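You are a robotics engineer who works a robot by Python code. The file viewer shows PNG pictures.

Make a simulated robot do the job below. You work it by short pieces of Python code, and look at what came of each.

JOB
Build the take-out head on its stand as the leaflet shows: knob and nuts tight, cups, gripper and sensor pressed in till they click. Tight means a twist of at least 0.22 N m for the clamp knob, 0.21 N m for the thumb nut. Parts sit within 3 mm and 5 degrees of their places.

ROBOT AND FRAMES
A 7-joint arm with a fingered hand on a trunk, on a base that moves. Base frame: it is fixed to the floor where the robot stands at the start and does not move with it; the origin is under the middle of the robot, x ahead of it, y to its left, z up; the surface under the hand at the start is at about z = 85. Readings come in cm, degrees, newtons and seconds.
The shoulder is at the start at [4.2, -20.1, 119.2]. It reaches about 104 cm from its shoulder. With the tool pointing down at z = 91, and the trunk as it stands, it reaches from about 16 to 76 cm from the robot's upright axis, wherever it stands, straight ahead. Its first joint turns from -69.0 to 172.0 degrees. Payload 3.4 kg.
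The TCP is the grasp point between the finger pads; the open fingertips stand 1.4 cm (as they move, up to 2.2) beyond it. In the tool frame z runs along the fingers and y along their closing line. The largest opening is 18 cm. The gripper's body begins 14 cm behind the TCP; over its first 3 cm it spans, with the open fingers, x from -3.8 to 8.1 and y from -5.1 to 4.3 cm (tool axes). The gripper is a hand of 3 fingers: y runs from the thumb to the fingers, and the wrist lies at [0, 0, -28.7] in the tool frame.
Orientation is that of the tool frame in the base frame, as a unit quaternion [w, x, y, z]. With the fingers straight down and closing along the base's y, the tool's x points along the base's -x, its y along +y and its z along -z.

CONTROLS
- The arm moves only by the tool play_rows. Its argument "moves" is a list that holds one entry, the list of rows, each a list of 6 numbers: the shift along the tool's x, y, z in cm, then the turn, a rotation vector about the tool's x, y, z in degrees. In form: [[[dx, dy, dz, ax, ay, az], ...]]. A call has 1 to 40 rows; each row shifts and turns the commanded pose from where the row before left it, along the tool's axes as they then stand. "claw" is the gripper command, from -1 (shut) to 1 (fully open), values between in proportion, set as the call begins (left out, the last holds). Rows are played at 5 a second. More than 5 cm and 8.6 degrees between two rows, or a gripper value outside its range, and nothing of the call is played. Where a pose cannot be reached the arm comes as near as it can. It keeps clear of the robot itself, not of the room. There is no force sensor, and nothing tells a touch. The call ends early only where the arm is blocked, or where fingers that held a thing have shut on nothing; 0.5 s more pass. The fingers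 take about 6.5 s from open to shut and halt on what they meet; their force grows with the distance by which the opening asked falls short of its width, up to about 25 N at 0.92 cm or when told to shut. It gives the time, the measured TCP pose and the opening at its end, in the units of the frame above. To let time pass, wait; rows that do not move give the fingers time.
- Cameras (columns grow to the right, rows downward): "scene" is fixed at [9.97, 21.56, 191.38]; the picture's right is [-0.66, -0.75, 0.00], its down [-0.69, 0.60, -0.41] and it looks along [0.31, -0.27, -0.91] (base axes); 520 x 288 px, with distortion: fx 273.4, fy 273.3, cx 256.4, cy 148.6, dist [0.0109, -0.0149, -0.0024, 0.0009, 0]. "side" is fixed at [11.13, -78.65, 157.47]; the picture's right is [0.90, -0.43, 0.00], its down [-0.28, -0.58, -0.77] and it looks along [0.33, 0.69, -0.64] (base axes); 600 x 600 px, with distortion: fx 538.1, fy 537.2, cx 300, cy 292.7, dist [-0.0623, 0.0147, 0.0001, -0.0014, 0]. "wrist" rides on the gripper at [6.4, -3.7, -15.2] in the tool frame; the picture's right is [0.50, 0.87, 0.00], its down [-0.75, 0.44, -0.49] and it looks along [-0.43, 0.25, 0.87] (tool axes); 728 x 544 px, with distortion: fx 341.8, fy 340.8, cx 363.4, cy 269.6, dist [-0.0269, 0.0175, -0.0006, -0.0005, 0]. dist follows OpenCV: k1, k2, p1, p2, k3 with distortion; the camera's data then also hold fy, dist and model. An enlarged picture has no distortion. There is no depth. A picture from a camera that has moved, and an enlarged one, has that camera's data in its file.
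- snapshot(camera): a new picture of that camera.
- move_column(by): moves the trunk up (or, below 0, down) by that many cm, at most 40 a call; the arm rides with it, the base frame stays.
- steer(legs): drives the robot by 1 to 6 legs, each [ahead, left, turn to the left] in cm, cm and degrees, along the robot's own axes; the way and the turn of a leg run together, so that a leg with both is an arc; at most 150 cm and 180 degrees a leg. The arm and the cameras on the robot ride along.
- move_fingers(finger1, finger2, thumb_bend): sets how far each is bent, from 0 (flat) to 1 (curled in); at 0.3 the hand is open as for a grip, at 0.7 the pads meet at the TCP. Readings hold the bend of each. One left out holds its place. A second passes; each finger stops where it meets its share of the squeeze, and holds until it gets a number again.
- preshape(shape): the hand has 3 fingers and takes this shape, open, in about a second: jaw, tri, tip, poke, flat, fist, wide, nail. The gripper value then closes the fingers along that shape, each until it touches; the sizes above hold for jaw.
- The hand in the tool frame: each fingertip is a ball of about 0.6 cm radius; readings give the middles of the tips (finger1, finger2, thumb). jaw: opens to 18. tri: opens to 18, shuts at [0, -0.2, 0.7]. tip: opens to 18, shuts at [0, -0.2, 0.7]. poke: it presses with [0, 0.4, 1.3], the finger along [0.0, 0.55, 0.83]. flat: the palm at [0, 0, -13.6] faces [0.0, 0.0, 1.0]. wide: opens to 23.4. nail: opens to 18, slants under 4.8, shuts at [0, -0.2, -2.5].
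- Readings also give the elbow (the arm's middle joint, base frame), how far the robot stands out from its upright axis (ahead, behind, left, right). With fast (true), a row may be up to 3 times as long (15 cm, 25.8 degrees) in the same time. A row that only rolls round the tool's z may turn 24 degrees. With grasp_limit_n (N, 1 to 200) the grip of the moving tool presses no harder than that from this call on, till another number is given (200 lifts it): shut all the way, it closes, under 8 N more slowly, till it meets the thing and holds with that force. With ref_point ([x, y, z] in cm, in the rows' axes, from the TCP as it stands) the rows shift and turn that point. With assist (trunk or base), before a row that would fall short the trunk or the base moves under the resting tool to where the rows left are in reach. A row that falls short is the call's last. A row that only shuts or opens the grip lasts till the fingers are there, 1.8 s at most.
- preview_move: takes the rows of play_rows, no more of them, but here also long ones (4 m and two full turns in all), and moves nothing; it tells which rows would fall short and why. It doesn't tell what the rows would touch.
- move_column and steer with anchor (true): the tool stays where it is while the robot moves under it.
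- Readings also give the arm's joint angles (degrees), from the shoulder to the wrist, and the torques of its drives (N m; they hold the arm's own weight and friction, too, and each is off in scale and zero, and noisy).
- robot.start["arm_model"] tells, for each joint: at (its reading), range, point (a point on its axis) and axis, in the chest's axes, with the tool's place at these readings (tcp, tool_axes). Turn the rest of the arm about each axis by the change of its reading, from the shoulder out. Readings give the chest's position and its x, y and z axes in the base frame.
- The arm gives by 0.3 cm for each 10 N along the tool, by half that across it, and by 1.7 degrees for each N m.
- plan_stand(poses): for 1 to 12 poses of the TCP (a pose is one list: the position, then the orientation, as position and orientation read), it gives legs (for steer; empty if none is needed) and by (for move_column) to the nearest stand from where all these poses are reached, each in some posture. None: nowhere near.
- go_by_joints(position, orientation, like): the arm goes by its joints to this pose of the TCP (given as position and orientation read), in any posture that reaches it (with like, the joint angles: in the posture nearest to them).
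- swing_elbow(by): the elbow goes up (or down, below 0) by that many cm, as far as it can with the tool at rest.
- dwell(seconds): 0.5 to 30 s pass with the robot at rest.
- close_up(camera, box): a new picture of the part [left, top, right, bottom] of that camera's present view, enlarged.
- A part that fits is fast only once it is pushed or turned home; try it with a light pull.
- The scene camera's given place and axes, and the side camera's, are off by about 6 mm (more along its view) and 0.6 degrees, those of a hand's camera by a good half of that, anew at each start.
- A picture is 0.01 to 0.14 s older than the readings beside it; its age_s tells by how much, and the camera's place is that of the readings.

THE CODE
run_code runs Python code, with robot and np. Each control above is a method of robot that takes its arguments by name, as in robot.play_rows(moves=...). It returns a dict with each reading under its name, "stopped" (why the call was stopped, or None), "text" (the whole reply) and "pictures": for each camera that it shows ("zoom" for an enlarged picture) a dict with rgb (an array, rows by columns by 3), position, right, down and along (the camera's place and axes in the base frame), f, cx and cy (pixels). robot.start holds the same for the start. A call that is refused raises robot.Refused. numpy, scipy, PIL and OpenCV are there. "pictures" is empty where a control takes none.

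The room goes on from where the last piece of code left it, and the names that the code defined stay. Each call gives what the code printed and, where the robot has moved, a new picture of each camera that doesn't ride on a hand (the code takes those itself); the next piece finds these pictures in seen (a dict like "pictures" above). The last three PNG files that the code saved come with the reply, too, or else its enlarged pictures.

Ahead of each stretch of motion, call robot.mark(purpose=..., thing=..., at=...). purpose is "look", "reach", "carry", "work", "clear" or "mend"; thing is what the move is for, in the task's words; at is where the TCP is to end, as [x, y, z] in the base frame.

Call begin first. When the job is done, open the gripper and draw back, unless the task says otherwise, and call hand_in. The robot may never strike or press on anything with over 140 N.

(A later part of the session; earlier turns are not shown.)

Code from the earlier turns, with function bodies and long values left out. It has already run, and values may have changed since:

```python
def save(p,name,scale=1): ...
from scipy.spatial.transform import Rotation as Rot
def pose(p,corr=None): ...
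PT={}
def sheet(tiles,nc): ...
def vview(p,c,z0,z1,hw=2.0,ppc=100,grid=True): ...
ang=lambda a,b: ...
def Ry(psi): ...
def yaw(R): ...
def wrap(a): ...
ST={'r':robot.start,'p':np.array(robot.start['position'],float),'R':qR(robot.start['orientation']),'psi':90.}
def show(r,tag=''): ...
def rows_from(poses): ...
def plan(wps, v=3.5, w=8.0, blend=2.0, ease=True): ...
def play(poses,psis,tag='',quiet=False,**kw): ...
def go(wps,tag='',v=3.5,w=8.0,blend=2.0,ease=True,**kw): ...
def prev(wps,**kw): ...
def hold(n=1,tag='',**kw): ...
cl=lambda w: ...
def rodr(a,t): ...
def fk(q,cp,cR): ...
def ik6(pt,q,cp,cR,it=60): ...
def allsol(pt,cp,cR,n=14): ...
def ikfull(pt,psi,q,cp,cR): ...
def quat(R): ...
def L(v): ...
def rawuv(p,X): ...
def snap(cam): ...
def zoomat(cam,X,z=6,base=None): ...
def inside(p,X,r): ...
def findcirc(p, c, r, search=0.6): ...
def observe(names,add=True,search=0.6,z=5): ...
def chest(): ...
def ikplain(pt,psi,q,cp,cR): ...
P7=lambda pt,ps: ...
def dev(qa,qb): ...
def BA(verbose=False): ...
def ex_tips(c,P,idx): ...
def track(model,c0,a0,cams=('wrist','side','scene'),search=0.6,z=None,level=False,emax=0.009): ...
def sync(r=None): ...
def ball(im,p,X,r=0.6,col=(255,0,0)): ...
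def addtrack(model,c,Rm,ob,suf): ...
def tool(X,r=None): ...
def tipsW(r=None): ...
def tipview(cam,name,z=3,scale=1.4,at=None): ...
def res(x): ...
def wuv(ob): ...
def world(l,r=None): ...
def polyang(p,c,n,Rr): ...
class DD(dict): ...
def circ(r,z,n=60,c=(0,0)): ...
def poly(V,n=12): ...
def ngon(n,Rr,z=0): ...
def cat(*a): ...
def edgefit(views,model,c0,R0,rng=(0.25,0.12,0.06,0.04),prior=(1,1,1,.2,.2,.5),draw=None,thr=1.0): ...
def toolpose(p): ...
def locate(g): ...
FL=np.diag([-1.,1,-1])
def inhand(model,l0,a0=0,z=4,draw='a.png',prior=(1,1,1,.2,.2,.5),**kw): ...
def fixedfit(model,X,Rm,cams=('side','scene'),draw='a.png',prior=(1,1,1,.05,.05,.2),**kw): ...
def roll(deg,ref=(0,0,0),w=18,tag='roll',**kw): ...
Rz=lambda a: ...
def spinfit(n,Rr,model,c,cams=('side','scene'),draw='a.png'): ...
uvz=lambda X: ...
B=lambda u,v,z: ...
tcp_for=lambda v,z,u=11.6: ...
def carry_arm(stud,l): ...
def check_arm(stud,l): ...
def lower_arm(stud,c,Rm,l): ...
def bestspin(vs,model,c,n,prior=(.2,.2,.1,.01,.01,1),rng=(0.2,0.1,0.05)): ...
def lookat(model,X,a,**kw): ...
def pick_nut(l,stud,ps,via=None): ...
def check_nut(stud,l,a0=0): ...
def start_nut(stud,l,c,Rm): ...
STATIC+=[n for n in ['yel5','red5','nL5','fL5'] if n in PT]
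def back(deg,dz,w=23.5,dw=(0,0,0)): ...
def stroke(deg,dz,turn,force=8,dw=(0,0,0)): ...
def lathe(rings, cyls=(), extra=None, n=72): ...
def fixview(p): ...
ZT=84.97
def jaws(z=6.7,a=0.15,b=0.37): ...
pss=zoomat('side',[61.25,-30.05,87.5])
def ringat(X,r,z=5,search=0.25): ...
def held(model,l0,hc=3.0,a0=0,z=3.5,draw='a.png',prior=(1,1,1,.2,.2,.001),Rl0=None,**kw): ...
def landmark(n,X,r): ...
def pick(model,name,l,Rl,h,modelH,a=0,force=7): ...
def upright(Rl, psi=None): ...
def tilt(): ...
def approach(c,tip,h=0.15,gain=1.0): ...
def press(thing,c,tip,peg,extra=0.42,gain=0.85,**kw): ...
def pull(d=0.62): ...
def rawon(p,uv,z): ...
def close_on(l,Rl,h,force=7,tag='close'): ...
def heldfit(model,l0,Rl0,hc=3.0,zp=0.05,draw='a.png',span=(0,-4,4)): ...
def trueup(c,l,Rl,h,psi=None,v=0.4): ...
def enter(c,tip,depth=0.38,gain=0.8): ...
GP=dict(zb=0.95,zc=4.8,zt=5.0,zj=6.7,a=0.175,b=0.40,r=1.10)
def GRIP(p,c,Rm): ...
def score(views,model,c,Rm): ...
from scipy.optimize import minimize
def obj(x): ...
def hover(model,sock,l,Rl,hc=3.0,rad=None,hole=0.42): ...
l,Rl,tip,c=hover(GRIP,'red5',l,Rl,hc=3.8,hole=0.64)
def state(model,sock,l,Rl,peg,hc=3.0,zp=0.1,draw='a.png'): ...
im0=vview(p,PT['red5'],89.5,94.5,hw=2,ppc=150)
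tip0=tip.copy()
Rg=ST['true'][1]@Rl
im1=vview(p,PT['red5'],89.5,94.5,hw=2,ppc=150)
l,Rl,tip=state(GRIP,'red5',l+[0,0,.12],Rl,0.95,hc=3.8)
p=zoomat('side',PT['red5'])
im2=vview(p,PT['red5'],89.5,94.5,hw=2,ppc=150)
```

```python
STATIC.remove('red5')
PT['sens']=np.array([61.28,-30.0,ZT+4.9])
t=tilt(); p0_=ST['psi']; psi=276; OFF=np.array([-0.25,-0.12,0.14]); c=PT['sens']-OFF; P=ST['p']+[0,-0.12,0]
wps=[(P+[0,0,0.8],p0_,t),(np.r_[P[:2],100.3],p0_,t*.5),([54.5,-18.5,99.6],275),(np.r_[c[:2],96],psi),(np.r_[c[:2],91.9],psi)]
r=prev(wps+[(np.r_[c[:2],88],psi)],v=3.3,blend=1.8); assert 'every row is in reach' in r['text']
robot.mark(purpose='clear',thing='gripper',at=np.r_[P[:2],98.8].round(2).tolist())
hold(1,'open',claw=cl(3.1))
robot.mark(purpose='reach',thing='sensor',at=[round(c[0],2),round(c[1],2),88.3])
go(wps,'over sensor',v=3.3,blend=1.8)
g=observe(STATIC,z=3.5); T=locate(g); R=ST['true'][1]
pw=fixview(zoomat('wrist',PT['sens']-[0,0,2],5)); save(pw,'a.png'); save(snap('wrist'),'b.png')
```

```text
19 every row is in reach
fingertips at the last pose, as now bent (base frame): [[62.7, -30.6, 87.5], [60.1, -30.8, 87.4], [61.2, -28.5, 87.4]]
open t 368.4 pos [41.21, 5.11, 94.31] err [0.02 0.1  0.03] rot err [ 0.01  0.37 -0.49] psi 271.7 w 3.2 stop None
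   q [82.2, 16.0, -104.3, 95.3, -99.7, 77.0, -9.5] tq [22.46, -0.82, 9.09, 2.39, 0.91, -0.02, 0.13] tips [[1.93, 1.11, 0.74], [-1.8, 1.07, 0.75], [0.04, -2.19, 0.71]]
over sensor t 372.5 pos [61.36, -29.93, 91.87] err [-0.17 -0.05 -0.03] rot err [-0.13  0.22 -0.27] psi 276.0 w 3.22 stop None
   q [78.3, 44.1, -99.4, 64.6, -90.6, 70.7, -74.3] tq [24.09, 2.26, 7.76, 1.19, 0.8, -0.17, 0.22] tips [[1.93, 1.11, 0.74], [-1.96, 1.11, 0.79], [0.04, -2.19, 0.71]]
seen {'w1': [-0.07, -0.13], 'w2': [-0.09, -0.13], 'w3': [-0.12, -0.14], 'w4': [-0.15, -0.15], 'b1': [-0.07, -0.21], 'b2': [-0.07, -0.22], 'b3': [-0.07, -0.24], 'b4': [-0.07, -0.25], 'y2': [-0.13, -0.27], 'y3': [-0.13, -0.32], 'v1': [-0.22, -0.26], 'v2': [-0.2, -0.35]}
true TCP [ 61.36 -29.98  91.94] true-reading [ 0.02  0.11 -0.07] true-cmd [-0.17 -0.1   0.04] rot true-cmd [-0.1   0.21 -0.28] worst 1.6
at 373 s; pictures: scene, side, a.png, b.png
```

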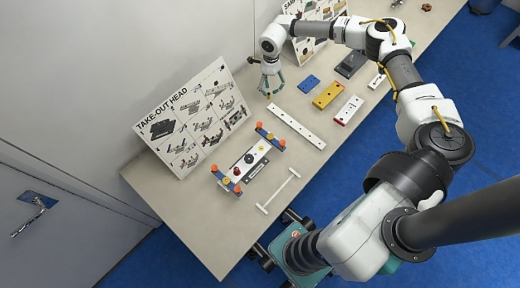

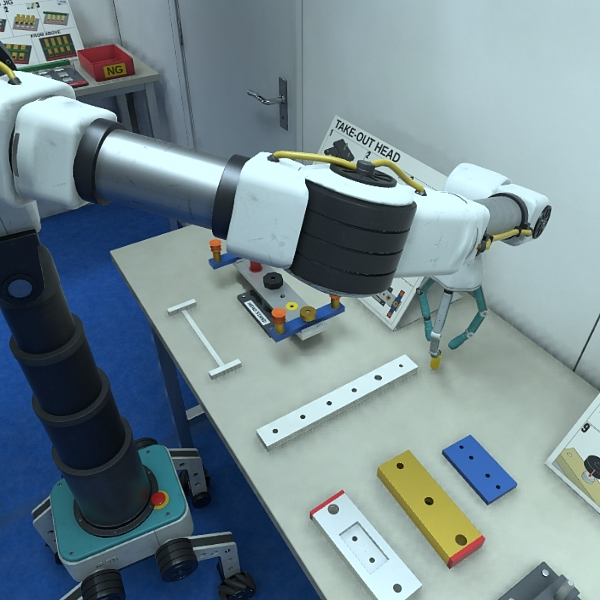

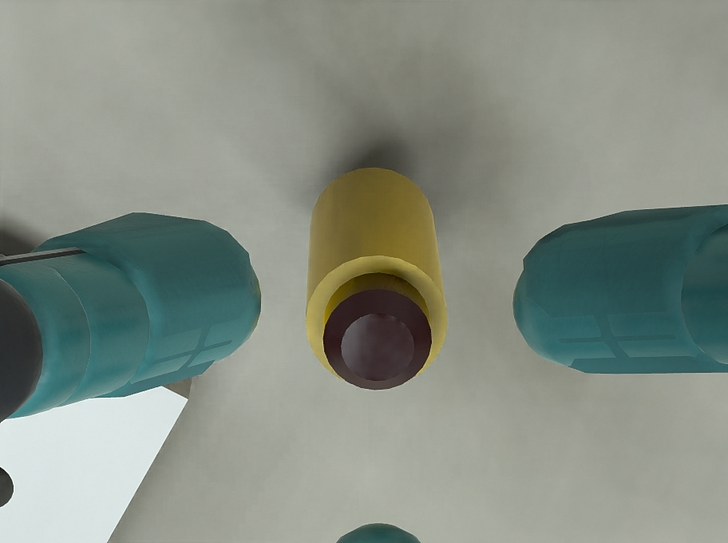

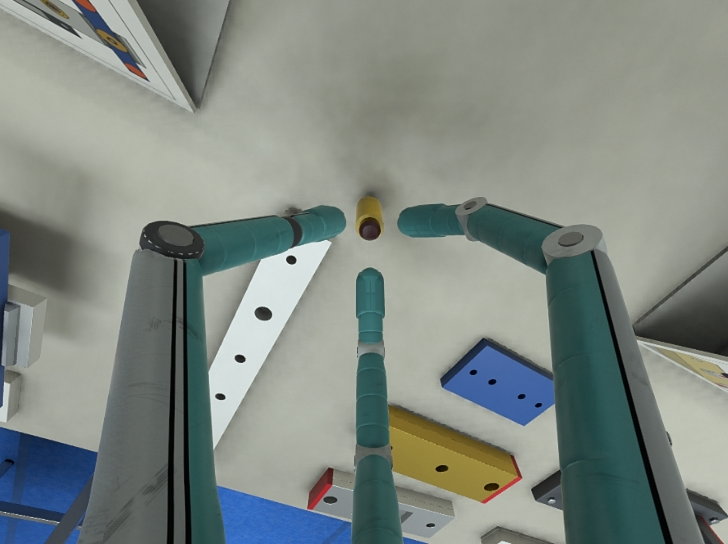

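```python
SP=dict(zb=1.0,zt=4.2,zl=4.7,zf=4.9,r=0.8,rl=0.6)
def SENS(p,c,Rm):
    o=Rm.T@(pose(p)[0]-c); az=np.arctan2(o[1],o[0]); G=SP
    def arc(r,z,a0,a1,n):
        th=az+np.radians(np.linspace(a0,a1,n)); return np.c_[r*np.cos(th),r*np.sin(th),0*th+z],np.c_[-np.sin(th),np.cos(th),0*th]
    out=[arc(G['r'],G['zt'],-115,115,50),arc(G['rl'],G['zt'],-70,70,24),arc(G['rl'],G['zl'],90,270,36),arc(0.4,G['zf'],0,350,20)]
    if G.get('bottom',True): out.append(arc(G['r'],G['zb'],-60,60,50))
    return cat(*out)
keys=['zb','zt','zl','zf','r','rl']
c_,Rm_,q=edgefit([pw,pss],SENS,np.r_[PT['sens'][:2],ZT],np.eye(3),rng=(.1,.06,.04),prior=(1,1,.001,.001,.001,.001)); print(c_,q)
def obj(x):
    SP.update(zip(keys,x[2:])); return -score([pw,pss],SENS,np.r_[x[:2],ZT],np.eye(3))
x0=np.r_[c_[:2],[SP[k] for k in keys]]
s=minimize(obj,x0,method='Nelder-Mead',options=dict(initial_simplex=np.vstack([x0,x0+0.02*np.eye(8)]),maxfev=2500,xatol=1e-3,fatol=1e-4)); obj(s.x); print(s.x[:2],{k:round(float(v),3) for k,v in SP.items()},s.fun)
c_,Rm_,q=edgefit([pw,pss],SENS,np.r_[s.x[:2],ZT],np.eye(3),rng=(.04,),prior=(1,1,.001,.001,.001,.001),draw='a.png'); print(c_,q)
PT['sens'][:2]=c_[:2]
l,Rl=held(SENS,R.T@(c_-T),Rl0=R.T,prior=(1,1,.01,.2,.2,.001),rng=(.06,.04),draw='b.png'); print(np.degrees((R@Rl)[:2,2]))
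```

```text
[ 61.30425244 -29.99529999  84.9687522 ] 0.5431754874651811
[ 61.29150869 -30.00544321] {'zb': 0.946, 'zt': 4.147, 'zl': 4.639, 'zf': 4.848, 'r': 0.801, 'rl': 0.6} -5.932095636933148
[ 61.29167329 -30.00383544  84.97004521] 0.958217270194986
peg tip in tool [-4.900e-02  4.000e-03  6.968e+00] axis tilt (tool) deg [-0.21  0.11] spin 174.3 inliers 0.97
[ 0.00649649 -0.02808201]
at 373 s; pictures: a.png, b.png
```

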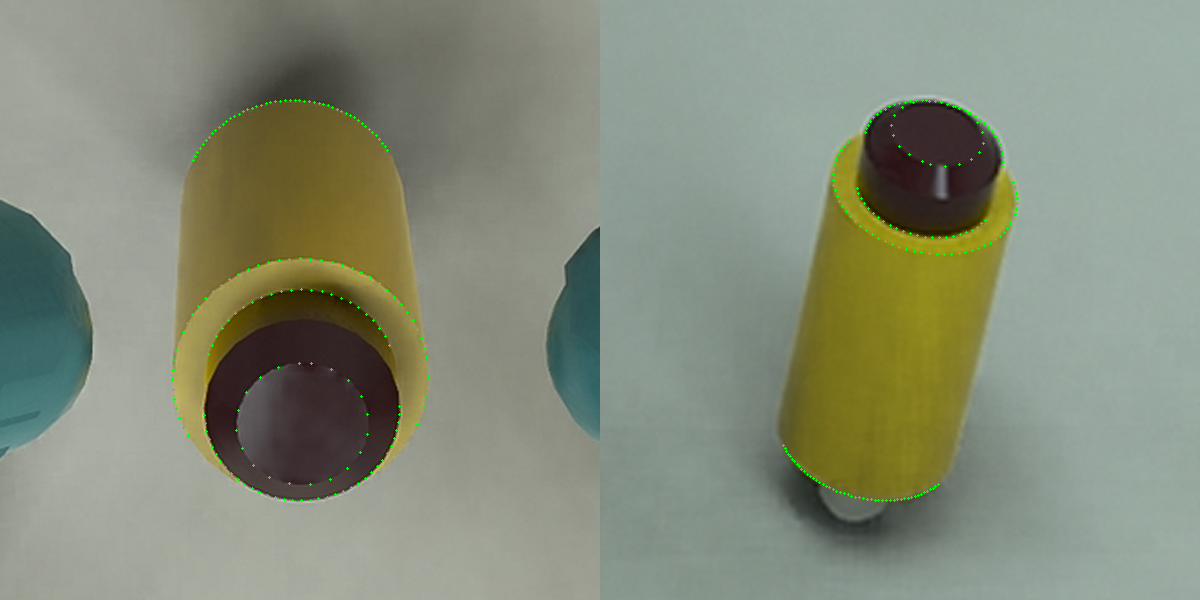

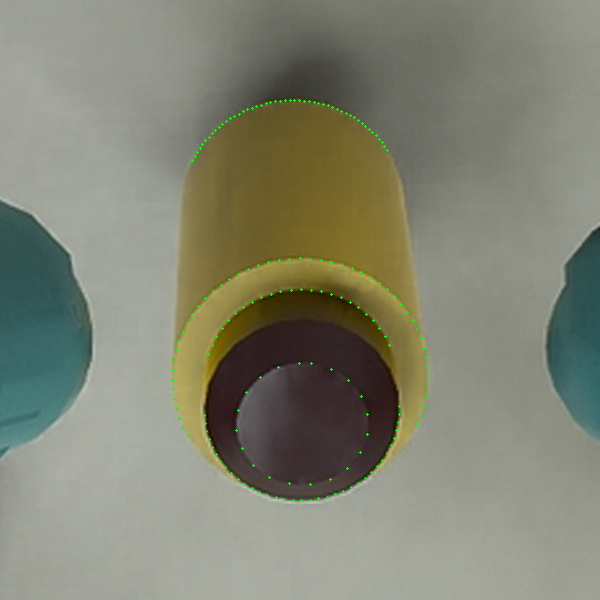

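```python
CH=np.array([0.02,-0.06,0])
T,R=ST['true']; h=2.7
d=R@(l+Rl@[0,0,h]-CH-[0,0,0.7]); tgt=ST['p']+d+[0.08,0,-0.03]
go([(np.r_[tgt[:2],ST['p'][2]-0.8],psi),(tgt,psi)],'down',v=1.2,blend=.5)
g=observe(STATIC,z=3.5); T=locate(g); R=ST['true'][1]
l,Rl=held(SENS,R.T@(c_-T),Rl0=R.T,prior=(1,1,.01,.002,.002,.001),rng=(.08,.04))
e=l+Rl@[0,0,h]-CH; print('grip point off chuck centre',e.round(3)); assert np.hypot(*e[:2])<0.25
close_on(l-CH,Rl,h,7)
W=snap('wrist'); p=zoomat('wrist',PT['sens']-[0,0,2],4,W); save(p,'b.png')
```

```text
down t 374.3 pos [61.39, -30.07, 88.33] err [-0.14 -0.11  0.03] rot err [-0.13  0.22 -0.27] psi 276.0 w 3.22 stop None
   q [76.6, 42.4, -102.2, 61.5, -89.2, 66.7, -75.6] tq [23.96, 2.29, 8.06, 0.78, 0.96, -0.11, 0.04] tips [[1.93, 1.11, 0.74], [-1.96, 1.11, 0.79], [0.04, -2.19, 0.71]]
seen {'w1': [-0.09, -0.01], 'w2': [-0.11, -0.01], 'w3': [-0.13, -0.0], 'b1': [-0.09, -0.05], 'b2': [-0.09, -0.05], 'b3': [-0.09, -0.06], 'b4': [-0.09, -0.06], 'y2': [-0.12, -0.06], 'y3': [-0.11, -0.06]}
true TCP [ 61.4  -30.05  88.37] true-reading [ 0.05  0.   -0.05] true-cmd [-0.13 -0.09  0.07] rot true-cmd [-0.11  0.12 -0.31] worst 0.7
peg tip in tool [-0.089 -0.066  3.401] axis tilt (tool) deg [-0.16  0.15] spin 174.3 inliers 0.97
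grip point off chuck centre [-0.117  0.001  0.701]
close t 377.1 pos [61.2, -30.04, 88.29] err [-0.23 -0.07 -0.01] rot err [-0.13  0.22 -0.27] psi 276.0 w 1.43 stop None
   q [76.6, 42.6, -102.2, 61.8, -89.3, 66.7, -75.4] tq [24.38, 2.36, 7.71, 1.1, 0.9, -0.11, 0.11] tips [[1.15, 0.7, 0.71], [-0.98, 0.58, 0.74], [0.1, -1.1, 0.69]]
at 377 s; pictures: scene, side, a.png, b.png
```

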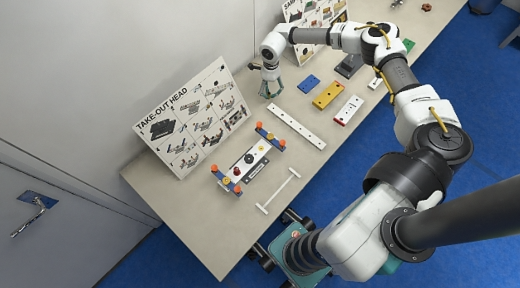

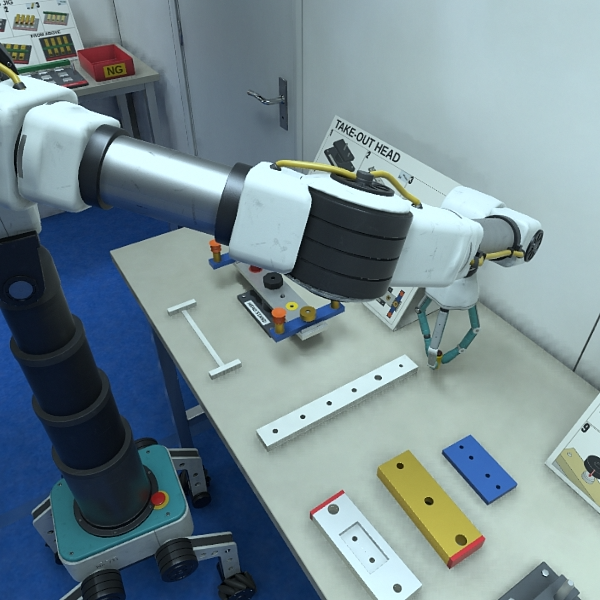

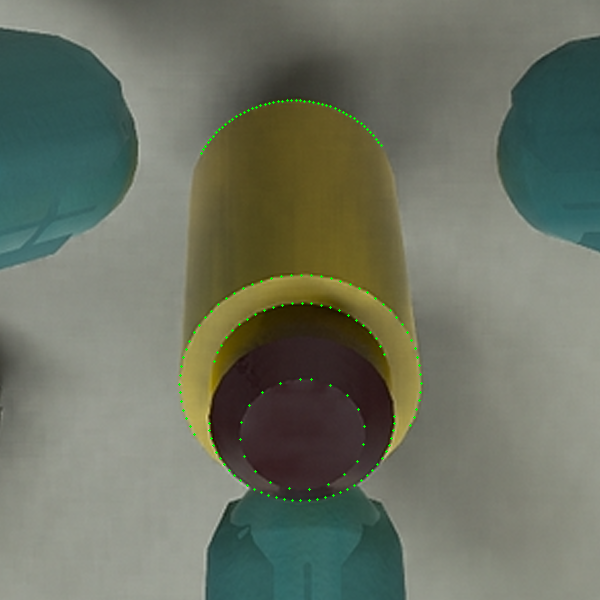

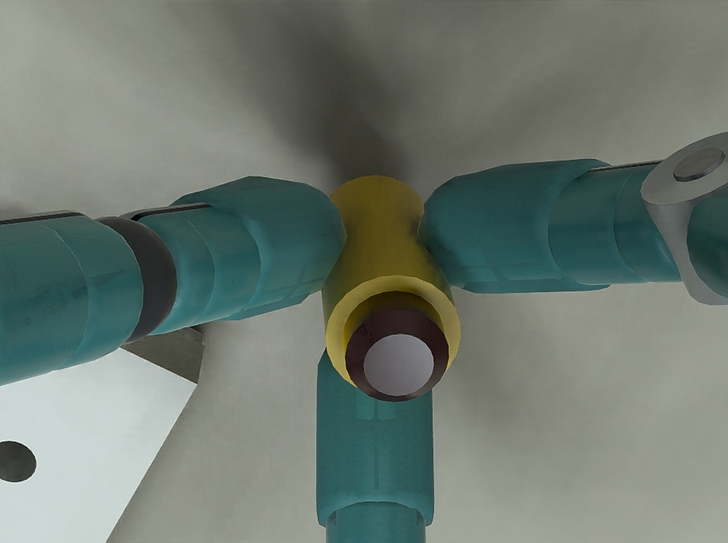

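```python
l,Rl=heldfit(SENS,[0.05,-0.05,3.38],Rot.from_rotvec(np.radians([2.8,-1,0])).as_matrix()@FL,zp=0.04,span=(0,-1.5,1.5),draw='d.png')
assert np.hypot(*np.degrees(Rl[:2,2]))<6 and abs(l[2]-3.38)<0.15
tv,Rn=upright(Rl,psi); tv*=0.9; Rn=Rot.from_rotvec(np.radians(tv)).as_matrix()@Ry(psi); print(tv)
OFF=np.array([-0.12,-0.03,0.12])
tgt=PT['yel5']+[0,0,0.55]-Rn@l-OFF
wps=[(np.r_[ST['p'][:2],96],psi),(np.r_[ST['p'][:2]*.68+tgt[:2]*.32,101.3],psi,tv*.4),(np.r_[tgt[:2],101.3],psi,tv),(tgt,psi,tv)]
r=prev(wps,v=3,blend=2.2); assert 'every row is in reach' in r['text']
robot.mark(purpose='carry',thing='sensor',at=(tgt-[0,0,1.5]).round(2).tolist())
go(wps,'carry',v=3,blend=2.2,claw=-1,grasp_limit_n=11)
l,Rl,tip,c=hover(SENS,'yel5',l,Rl,hc=2.8,hole=0.34)
cc,Rm=fixedfit(SENS,tip,ST['true'][1]@Rl,draw='c.png',prior=(1,1,1,.05,.05,.001),rng=(.15,.08,.04))
```

```text
peg tip in tool [ 0.013 -0.047  3.365] axis tilt (tool) deg [0.94 3.07] inliers 0.97
[-2.56658329 -1.23138492 -0.00748222]
17 every row is in reach
fingertips at the last pose, as now bent (base frame): [[44.0, -9.5, 94.2], [41.9, -9.6, 94.2], [42.7, -7.8, 94.1]]
carry t 381.3 pos [42.74, -8.94, 94.78] err [-0.08  0.    0.01] rot err [-0.25  0.27 -0.38] psi 276.0 w 1.45 stop None
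   q [83.5, 36.0, -105.4, 105.6, -102.7, 75.5, -23.3] tq [22.17, 0.13, 8.25, 2.93, 0.81, 0.03, 0.18] tips [[1.12, 0.67, 0.62], [-0.98, 0.58, 0.74], [-0.09, -1.01, 0.63]]
seen {'w1': [-0.01, -0.01], 'w2': [0.0, -0.02], 'w4': [0.02, -0.03], 'w5': [0.03, -0.03], 'w6': [0.04, -0.04], 'pin': [0.02, -0.06], 'y1': [0.02, -0.04], 'y2': [0.03, -0.05], 'k1': [0.04, -0.07], 'k4': [-0.0, -0.0]}
true TCP [42.71 -8.96 94.73] true-reading [-0.    0.06  0.06] true-cmd [-0.11 -0.02 -0.04] rot true-cmd [-0.12  0.21 -0.31] worst 4.1
peg tip in tool [ 0.042 -0.009  3.332] axis tilt (tool) deg [0.19 3.46] inliers 0.95
ring [42.814 -9.047 90.979] r 1.113 e 0.0130
peg tip [42.807 -9.103 91.404] minus socket (map) [ 0.024 -0.027  0.425] minus socket (seen) [-0.007 -0.056  0.425] lean [-0.48 -0.74] yaw -174.3
fixed fit [42.81  -9.075 91.403] tilt [-0.5 -0.9] spin -174.3 inl 0.84
at 381 s; pictures: scene, side, a.png, b.png, c.png
```

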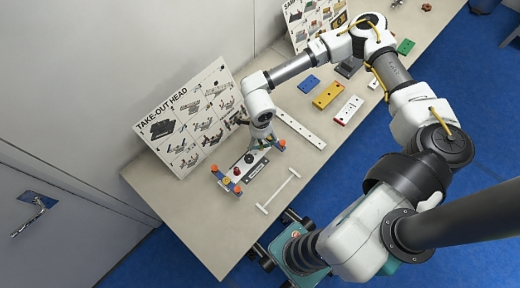

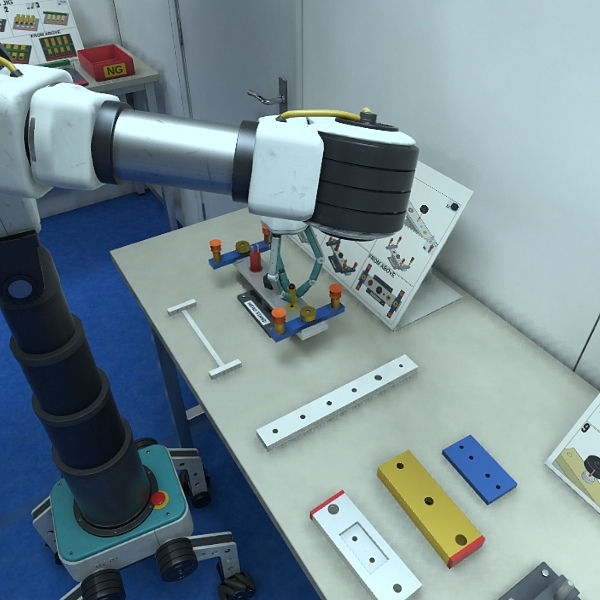

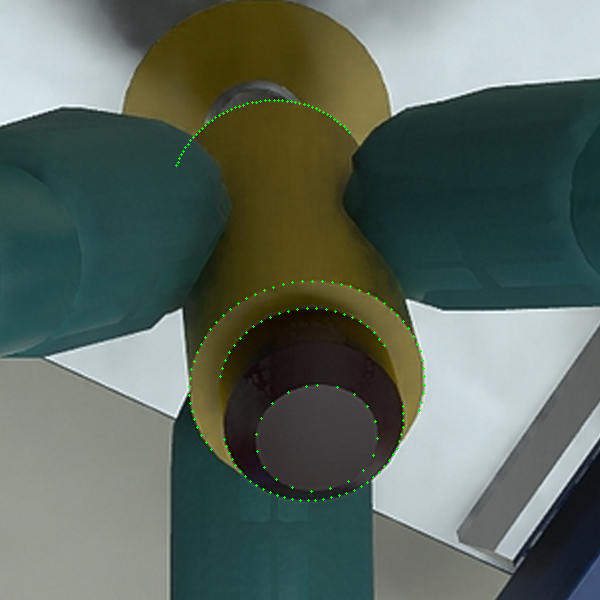

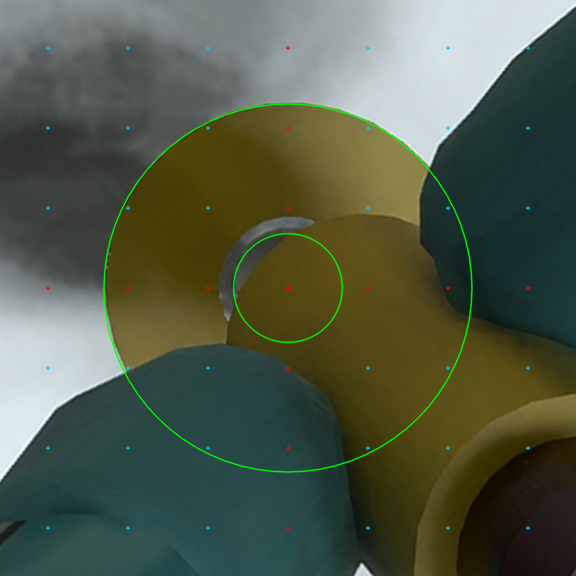

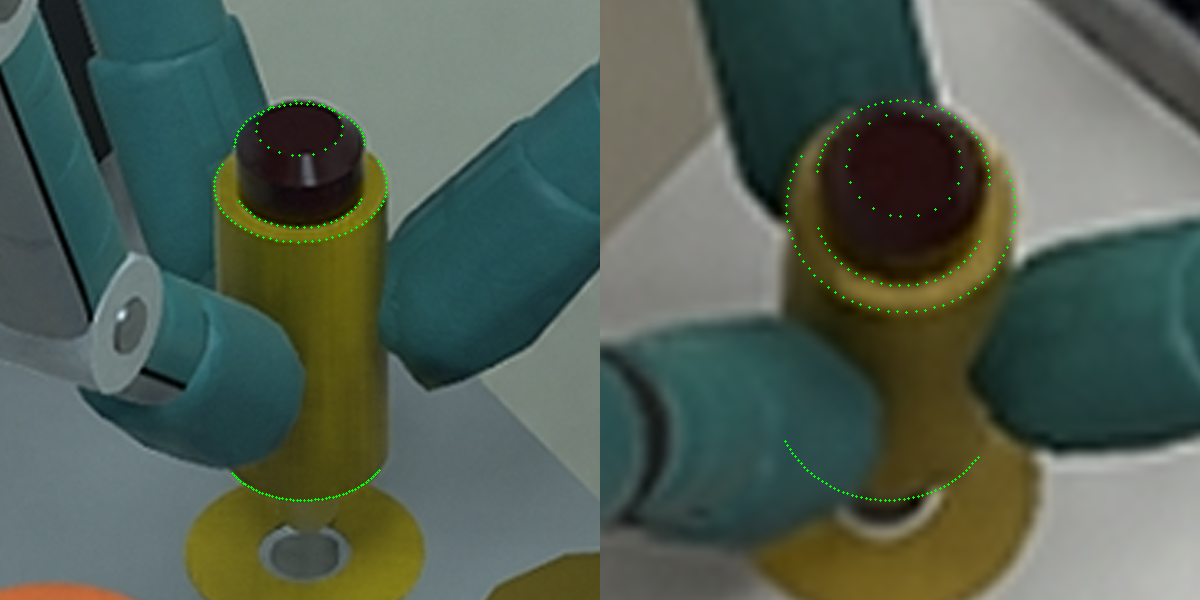

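```python
cy_=PT['yel5']+[0.007,0,0]
trueup(cy_,l,Rl,0.06)
l,Rl,tip,c=hover(SENS,'yel5',l,Rl,hc=2.8,hole=0.34)
cc,Rm=fixedfit(SENS,tip,ST['true'][1]@Rl,draw='c.png',prior=(1,1,1,.05,.05,.001),rng=(.15,.08,.04))
```

```text
mouth t 382.2 pos [42.75, -8.86, 94.43] err [-0.08  0.01  0.02] rot err [ 0.24  0.13 -0.37] psi 276.0 w 1.45 stop None
   q [83.3, 35.6, -105.5, 104.9, -102.6, 75.7, -23.5] tq [21.18, -0.07, 8.6, 2.87, 0.8, -0.14, 0.19] tips [[1.12, 0.67, 0.62], [-0.98, 0.58, 0.74], [-0.09, -1.01, 0.63]]
seen {'w1': [-0.17, 0.08], 'w2': [-0.15, 0.08], 'w4': [-0.13, 0.07], 'w5': [-0.12, 0.08], 'w6': [-0.1, 0.07], 'pin': [-0.12, 0.01], 'y1': [-0.14, 0.12], 'k1': [-0.11, -0.01], 'k4': [-0.14, 0.05]}
true TCP [42.75 -8.95 94.45] true-reading [ 0.13 -0.    0.04] true-cmd [-0.08 -0.08  0.04] rot true-cmd [ 0.22  0.06 -0.27] worst 3.6
peg tip in tool [ 0.043 -0.009  3.33 ] axis tilt (tool) deg [0.17 3.46] inliers 0.94
ring [42.796 -9.076 90.979] r 1.141 e 0.0063
peg tip [42.836 -9.119 91.121] minus socket (map) [ 0.053 -0.043  0.142] minus socket (seen) [ 0.04  -0.043  0.142] lean [-0.16 -0.33] yaw -174.3
fixed fit [42.834 -9.106 91.111] tilt [-0.1 -0.4] spin -174.3 inl 0.81
at 382 s; pictures: scene, side, a.png, b.png, c.png
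```

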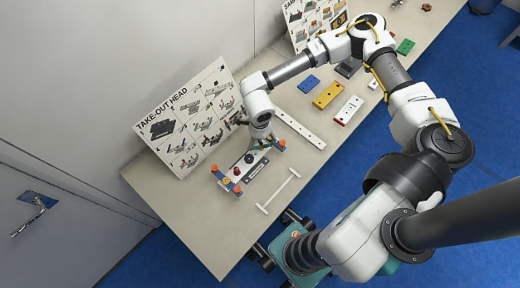

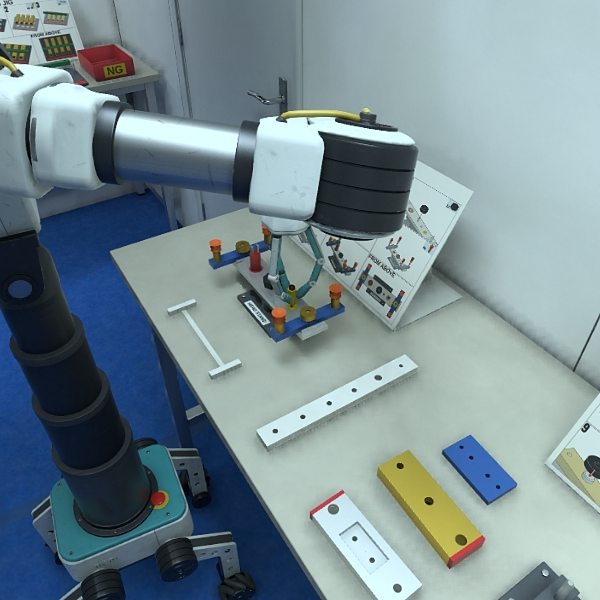

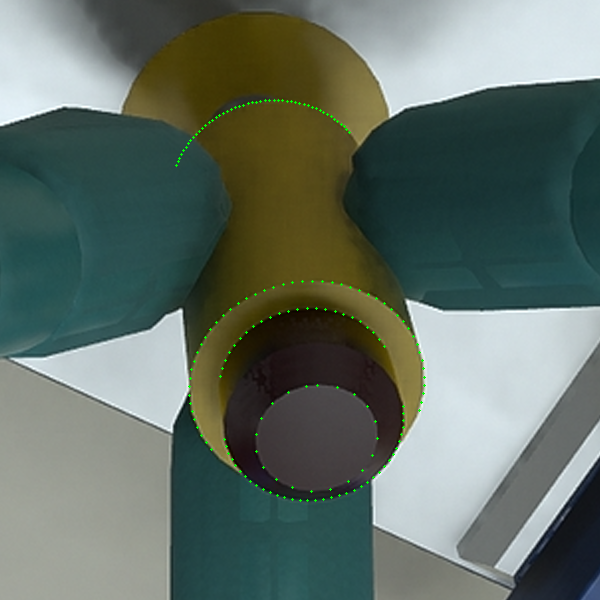

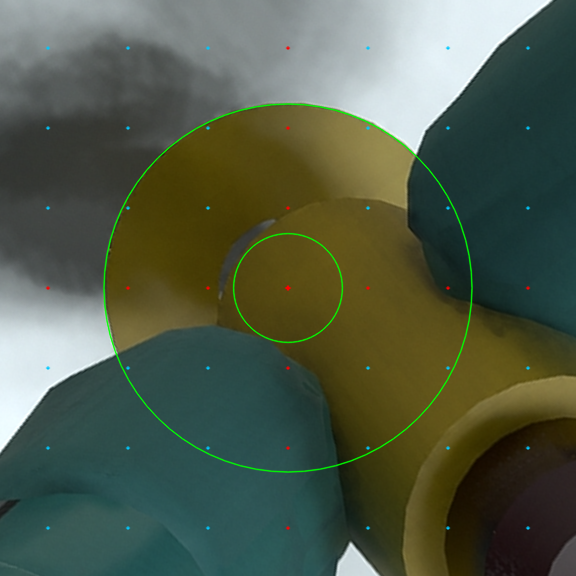

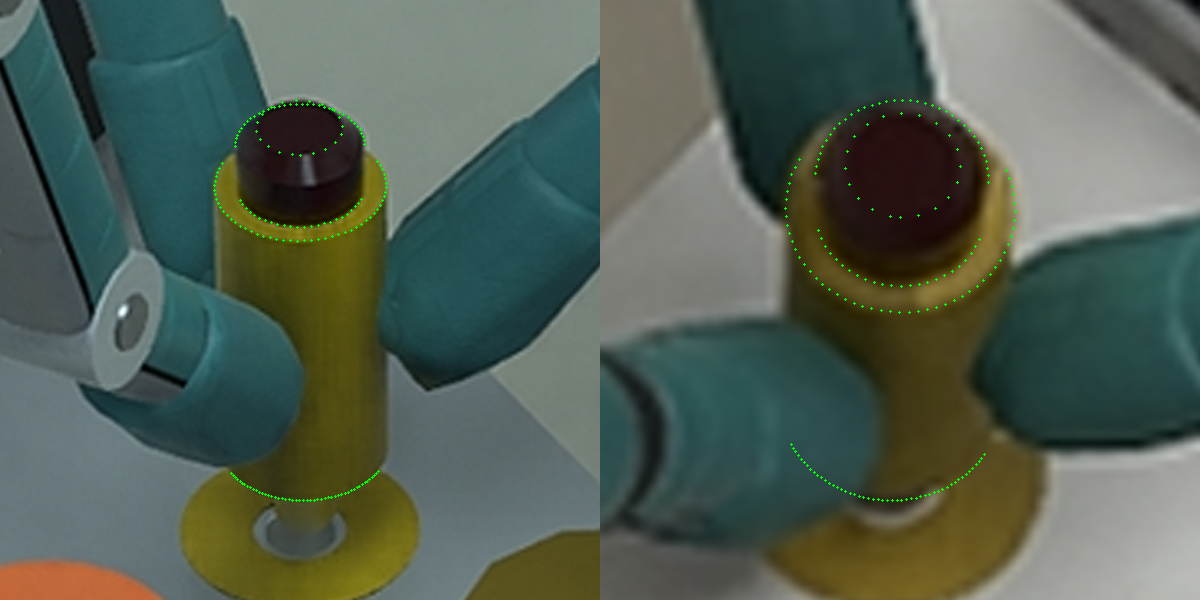

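```python
enter(cy_,tip,0.38,gain=0.6)
l,Rl,tip=state(SENS,'yel5',l,Rl,0.95,hc=2.8)
cc,Rm=fixedfit(SENS,tip,ST['true'][1]@Rl,draw='c.png',prior=(1,1,1,.05,.05,.001),rng=(.15,.08,.04))
```

```text
enter t 383.5 pos [42.9, -8.78, 93.94] err [0.1  0.07 0.06] rot err [ 0.24  0.13 -0.37] psi 276.0 w 1.45 stop None
   q [82.8, 35.3, -105.6, 104.4, -102.9, 75.3, -23.7] tq [21.45, 0.06, 9.02, 2.2, 0.65, -0.23, 0.07] tips [[1.12, 0.67, 0.62], [-0.98, 0.58, 0.74], [-0.09, -1.01, 0.63]]
seen {'w1': [0.01, -0.16], 'w2': [-0.01, -0.16], 'w4': [-0.05, -0.16], 'w5': [-0.08, -0.16], 'w6': [-0.11, -0.17], 'pin': [-0.02, -0.06], 'y1': [-0.06, -0.29], 'y2': [-0.06, -0.34], 'k1': [-0.08, -0.16], 'k4': [0.0, -0.1]}
true TCP [42.79 -8.89 93.97] true-reading [-0.    0.05 -0.07] true-cmd [-0.01 -0.04  0.09] rot true-cmd [ 0.26  0.12 -0.25] worst 4.4
peg tip in tool [-0.007 -0.006  3.33 ] axis tilt (tool) deg [1.13 3.42] spin 0.0 inliers 0.94
shoulder minus socket [0.052 0.011 0.62 ] lean [ 0.85 -0.24] yaw -174.3
fixed fit [42.812 -9.041 90.641] tilt [ 0.9 -0.3] spin -174.3 inl 0.85
at 383 s; pictures: scene, side, a.png, c.png
```

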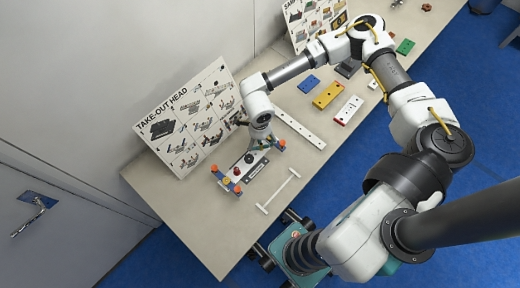

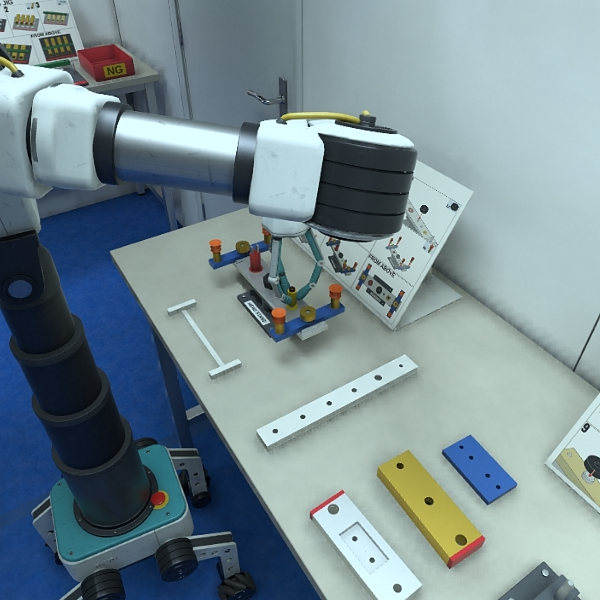

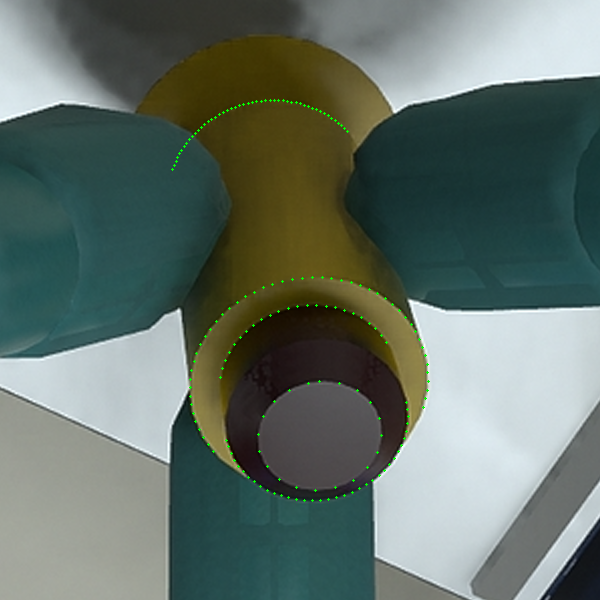

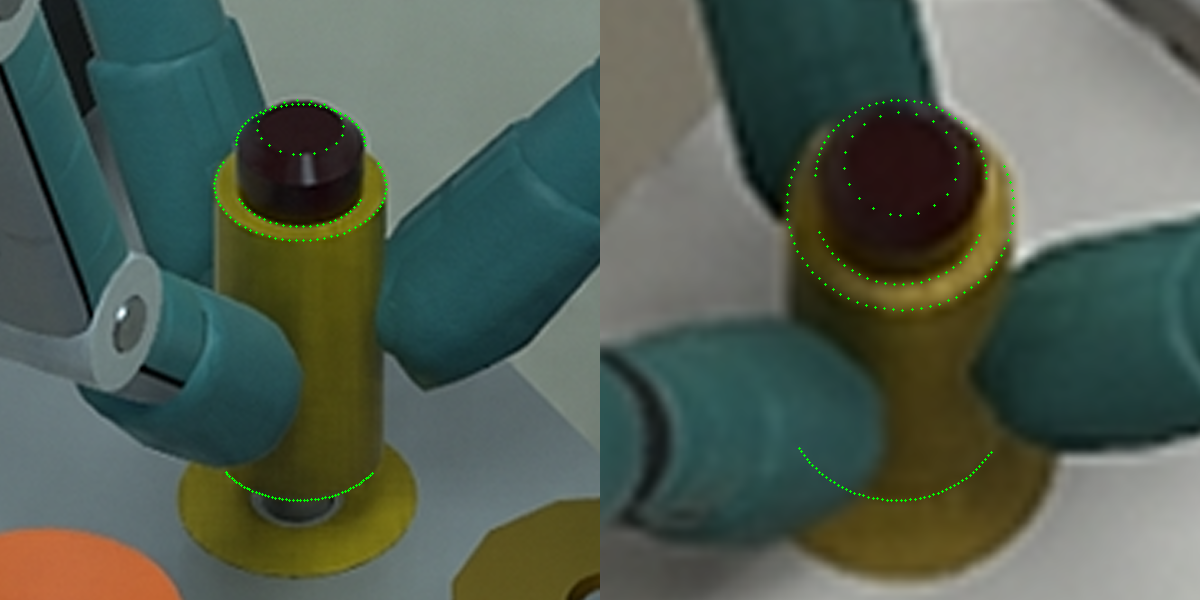

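```python
press('sensor',np.r_[tip[:2]+[-0.06,-0.01],PT['yel5'][2]],tip,0.95,extra=0.44,gain=1)
l,Rl,tip=state(SENS,'yel5',l-[0,0,.06],Rl,0.95,hc=2.8); tip0=tip.copy(); Rg=ST['true'][1]@Rl
cc,Rm=fixedfit(SENS,tip0,Rg,draw='b.png',prior=(1,1,1,.05,.05,.001),rng=(.15,.08,.04))
p=zoomat('side',PT['yel5']); im0=vview(p,PT['yel5'],89.5,94.5,hw=2,ppc=150); save(im0,'c.png')
```

```text
press t 384.8 pos [42.65, -8.77, 93.3] err [-0.09  0.09  0.48] rot err [ 0.24  0.13 -0.37] psi 276.0 w 1.48 stop None
   q [82.1, 35.1, -105.9, 104.0, -103.6, 74.8, -23.6] tq [17.71, -0.45, 6.18, 1.87, 0.41, -0.54, 0.06] tips [[1.12, 0.67, 0.62], [-0.84, 0.59, 0.61], [-0.09, -1.01, 0.63]]
seen {'w1': [0.12, -0.24], 'w2': [0.09, -0.25], 'w4': [0.02, -0.26], 'w5': [-0.01, -0.27], 'w6': [-0.04, -0.29], 'pin': [0.04, -0.11], 'y1': [0.05, -0.44], 'y2': [0.05, -0.52], 'k1': [-0.04, -0.26], 'k4': [0.09, -0.17]}
true TCP [42.69 -8.87 93.26] true-reading [-0.07  0.09 -0.1 ] true-cmd [-0.05 -0.01  0.43] rot true-cmd [ 0.24  0.03 -0.26] worst 3.7
peg tip in tool [0.046 0.059 3.233] axis tilt (tool) deg [0.4  2.87] spin -0.0 inliers 0.91
shoulder minus socket [ 0.001 -0.016  0.004] lean [-0.03  0.25] yaw -174.3
fixed fit [42.795 -9.057 90.033] tilt [-0.1 -0.2] spin -174.3 inl 0.87
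at 385 s; pictures: scene, side, a.png, b.png, c.png
```

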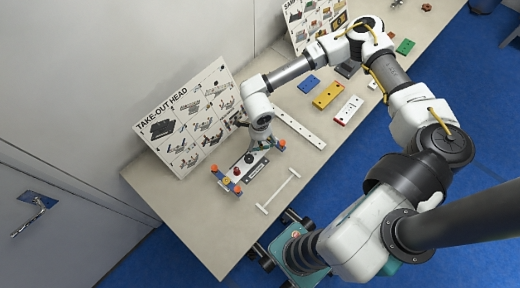

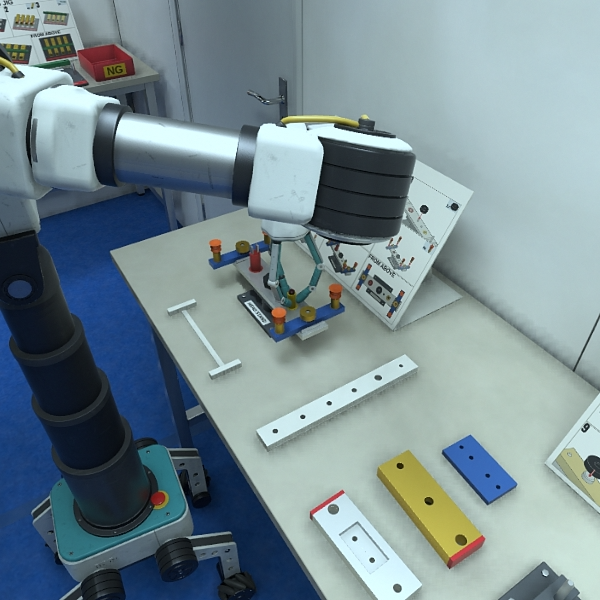

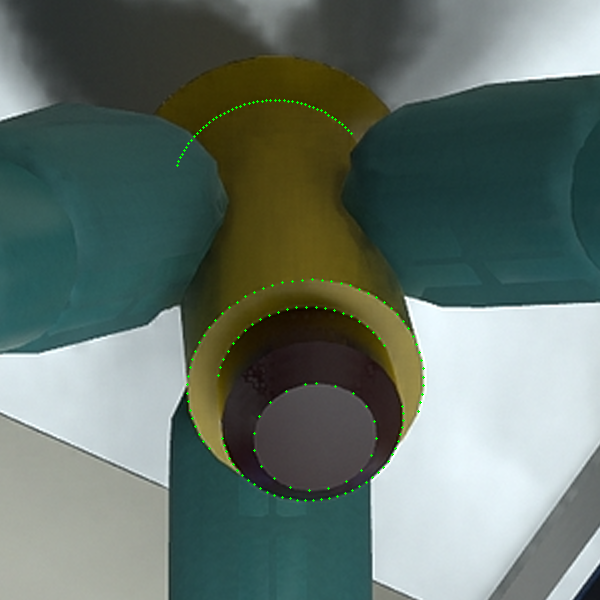

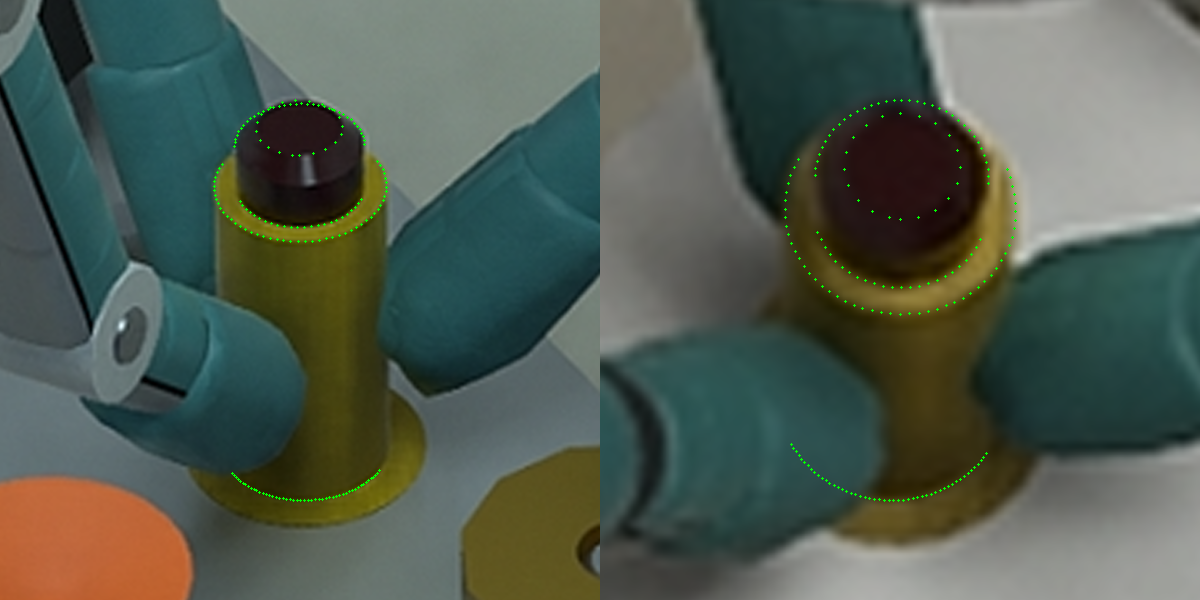

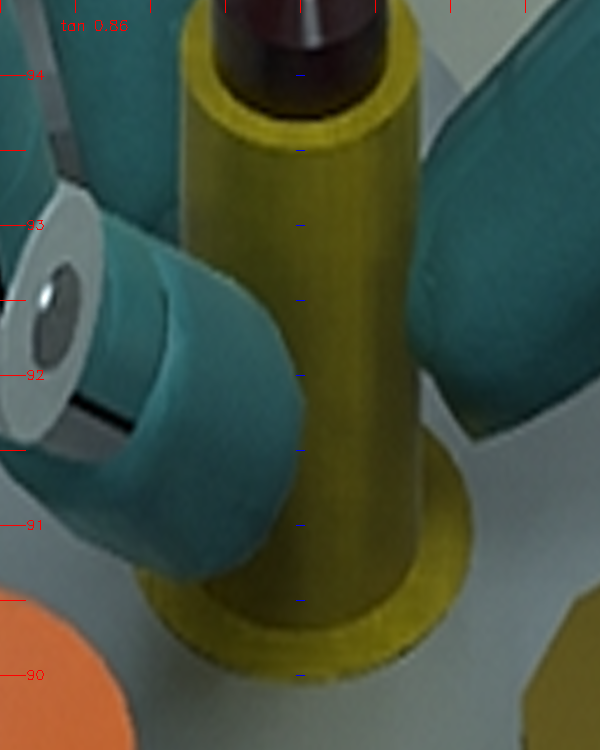

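```python
pull(0.68)
l,Rl,tip=state(SENS,'yel5',l+[0,0,.1],Rl,0.95,hc=2.8)
cc,Rm=fixedfit(SENS,tip0,Rg,draw='b.png',prior=(1,1,1,.05,.05,.001),rng=(.15,.08,.04))
p=zoomat('side',PT['yel5']); im1=vview(p,PT['yel5'],89.5,94.5,hw=2,ppc=150); save(np.hstack([im0,im1]),'c.png')
```

```text
pull t 386.1 pos [42.77, -8.75, 93.4] err [ 0.03  0.11 -0.1 ] rot err [ 0.24  0.24 -0.37] psi 276.0 w 1.48 stop None
   q [82.3, 35.3, -105.8, 104.2, -103.4, 75.0, -23.5] tq [24.96, -0.16, 10.69, 3.18, 0.97, 0.06, 0.16] tips [[1.12, 0.67, 0.62], [-1.04, 0.57, 0.62], [-0.09, -1.01, 0.63]]
seen {'w1': [0.03, -0.04], 'w2': [0.04, -0.05], 'w4': [0.04, -0.06], 'w5': [0.04, -0.06], 'w6': [0.04, -0.07], 'pin': [0.06, -0.07], 'y1': [0.04, -0.06], 'y2': [0.04, -0.06], 'k1': [0.04, -0.12], 'k4': [0.06, -0.05]}
true TCP [42.71 -8.9  93.39] true-reading [-0.05  0.07  0.01] true-cmd [-0.04 -0.04 -0.11] rot true-cmd [ 0.24  0.14 -0.27] worst 3.6
peg tip in tool [4.100e-02 2.000e-03 3.353e+00] axis tilt (tool) deg [0.36 3.09] spin -0.0 inliers 0.94
shoulder minus socket [-0.    -0.004  0.015] lean [0.07 0.03] yaw -174.3
fixed fit [42.788 -9.057 90.033] tilt [ 0.  -0.2] spin -174.3 inl 0.87
at 386 s; pictures: scene, side, a.png, b.png, c.png
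```

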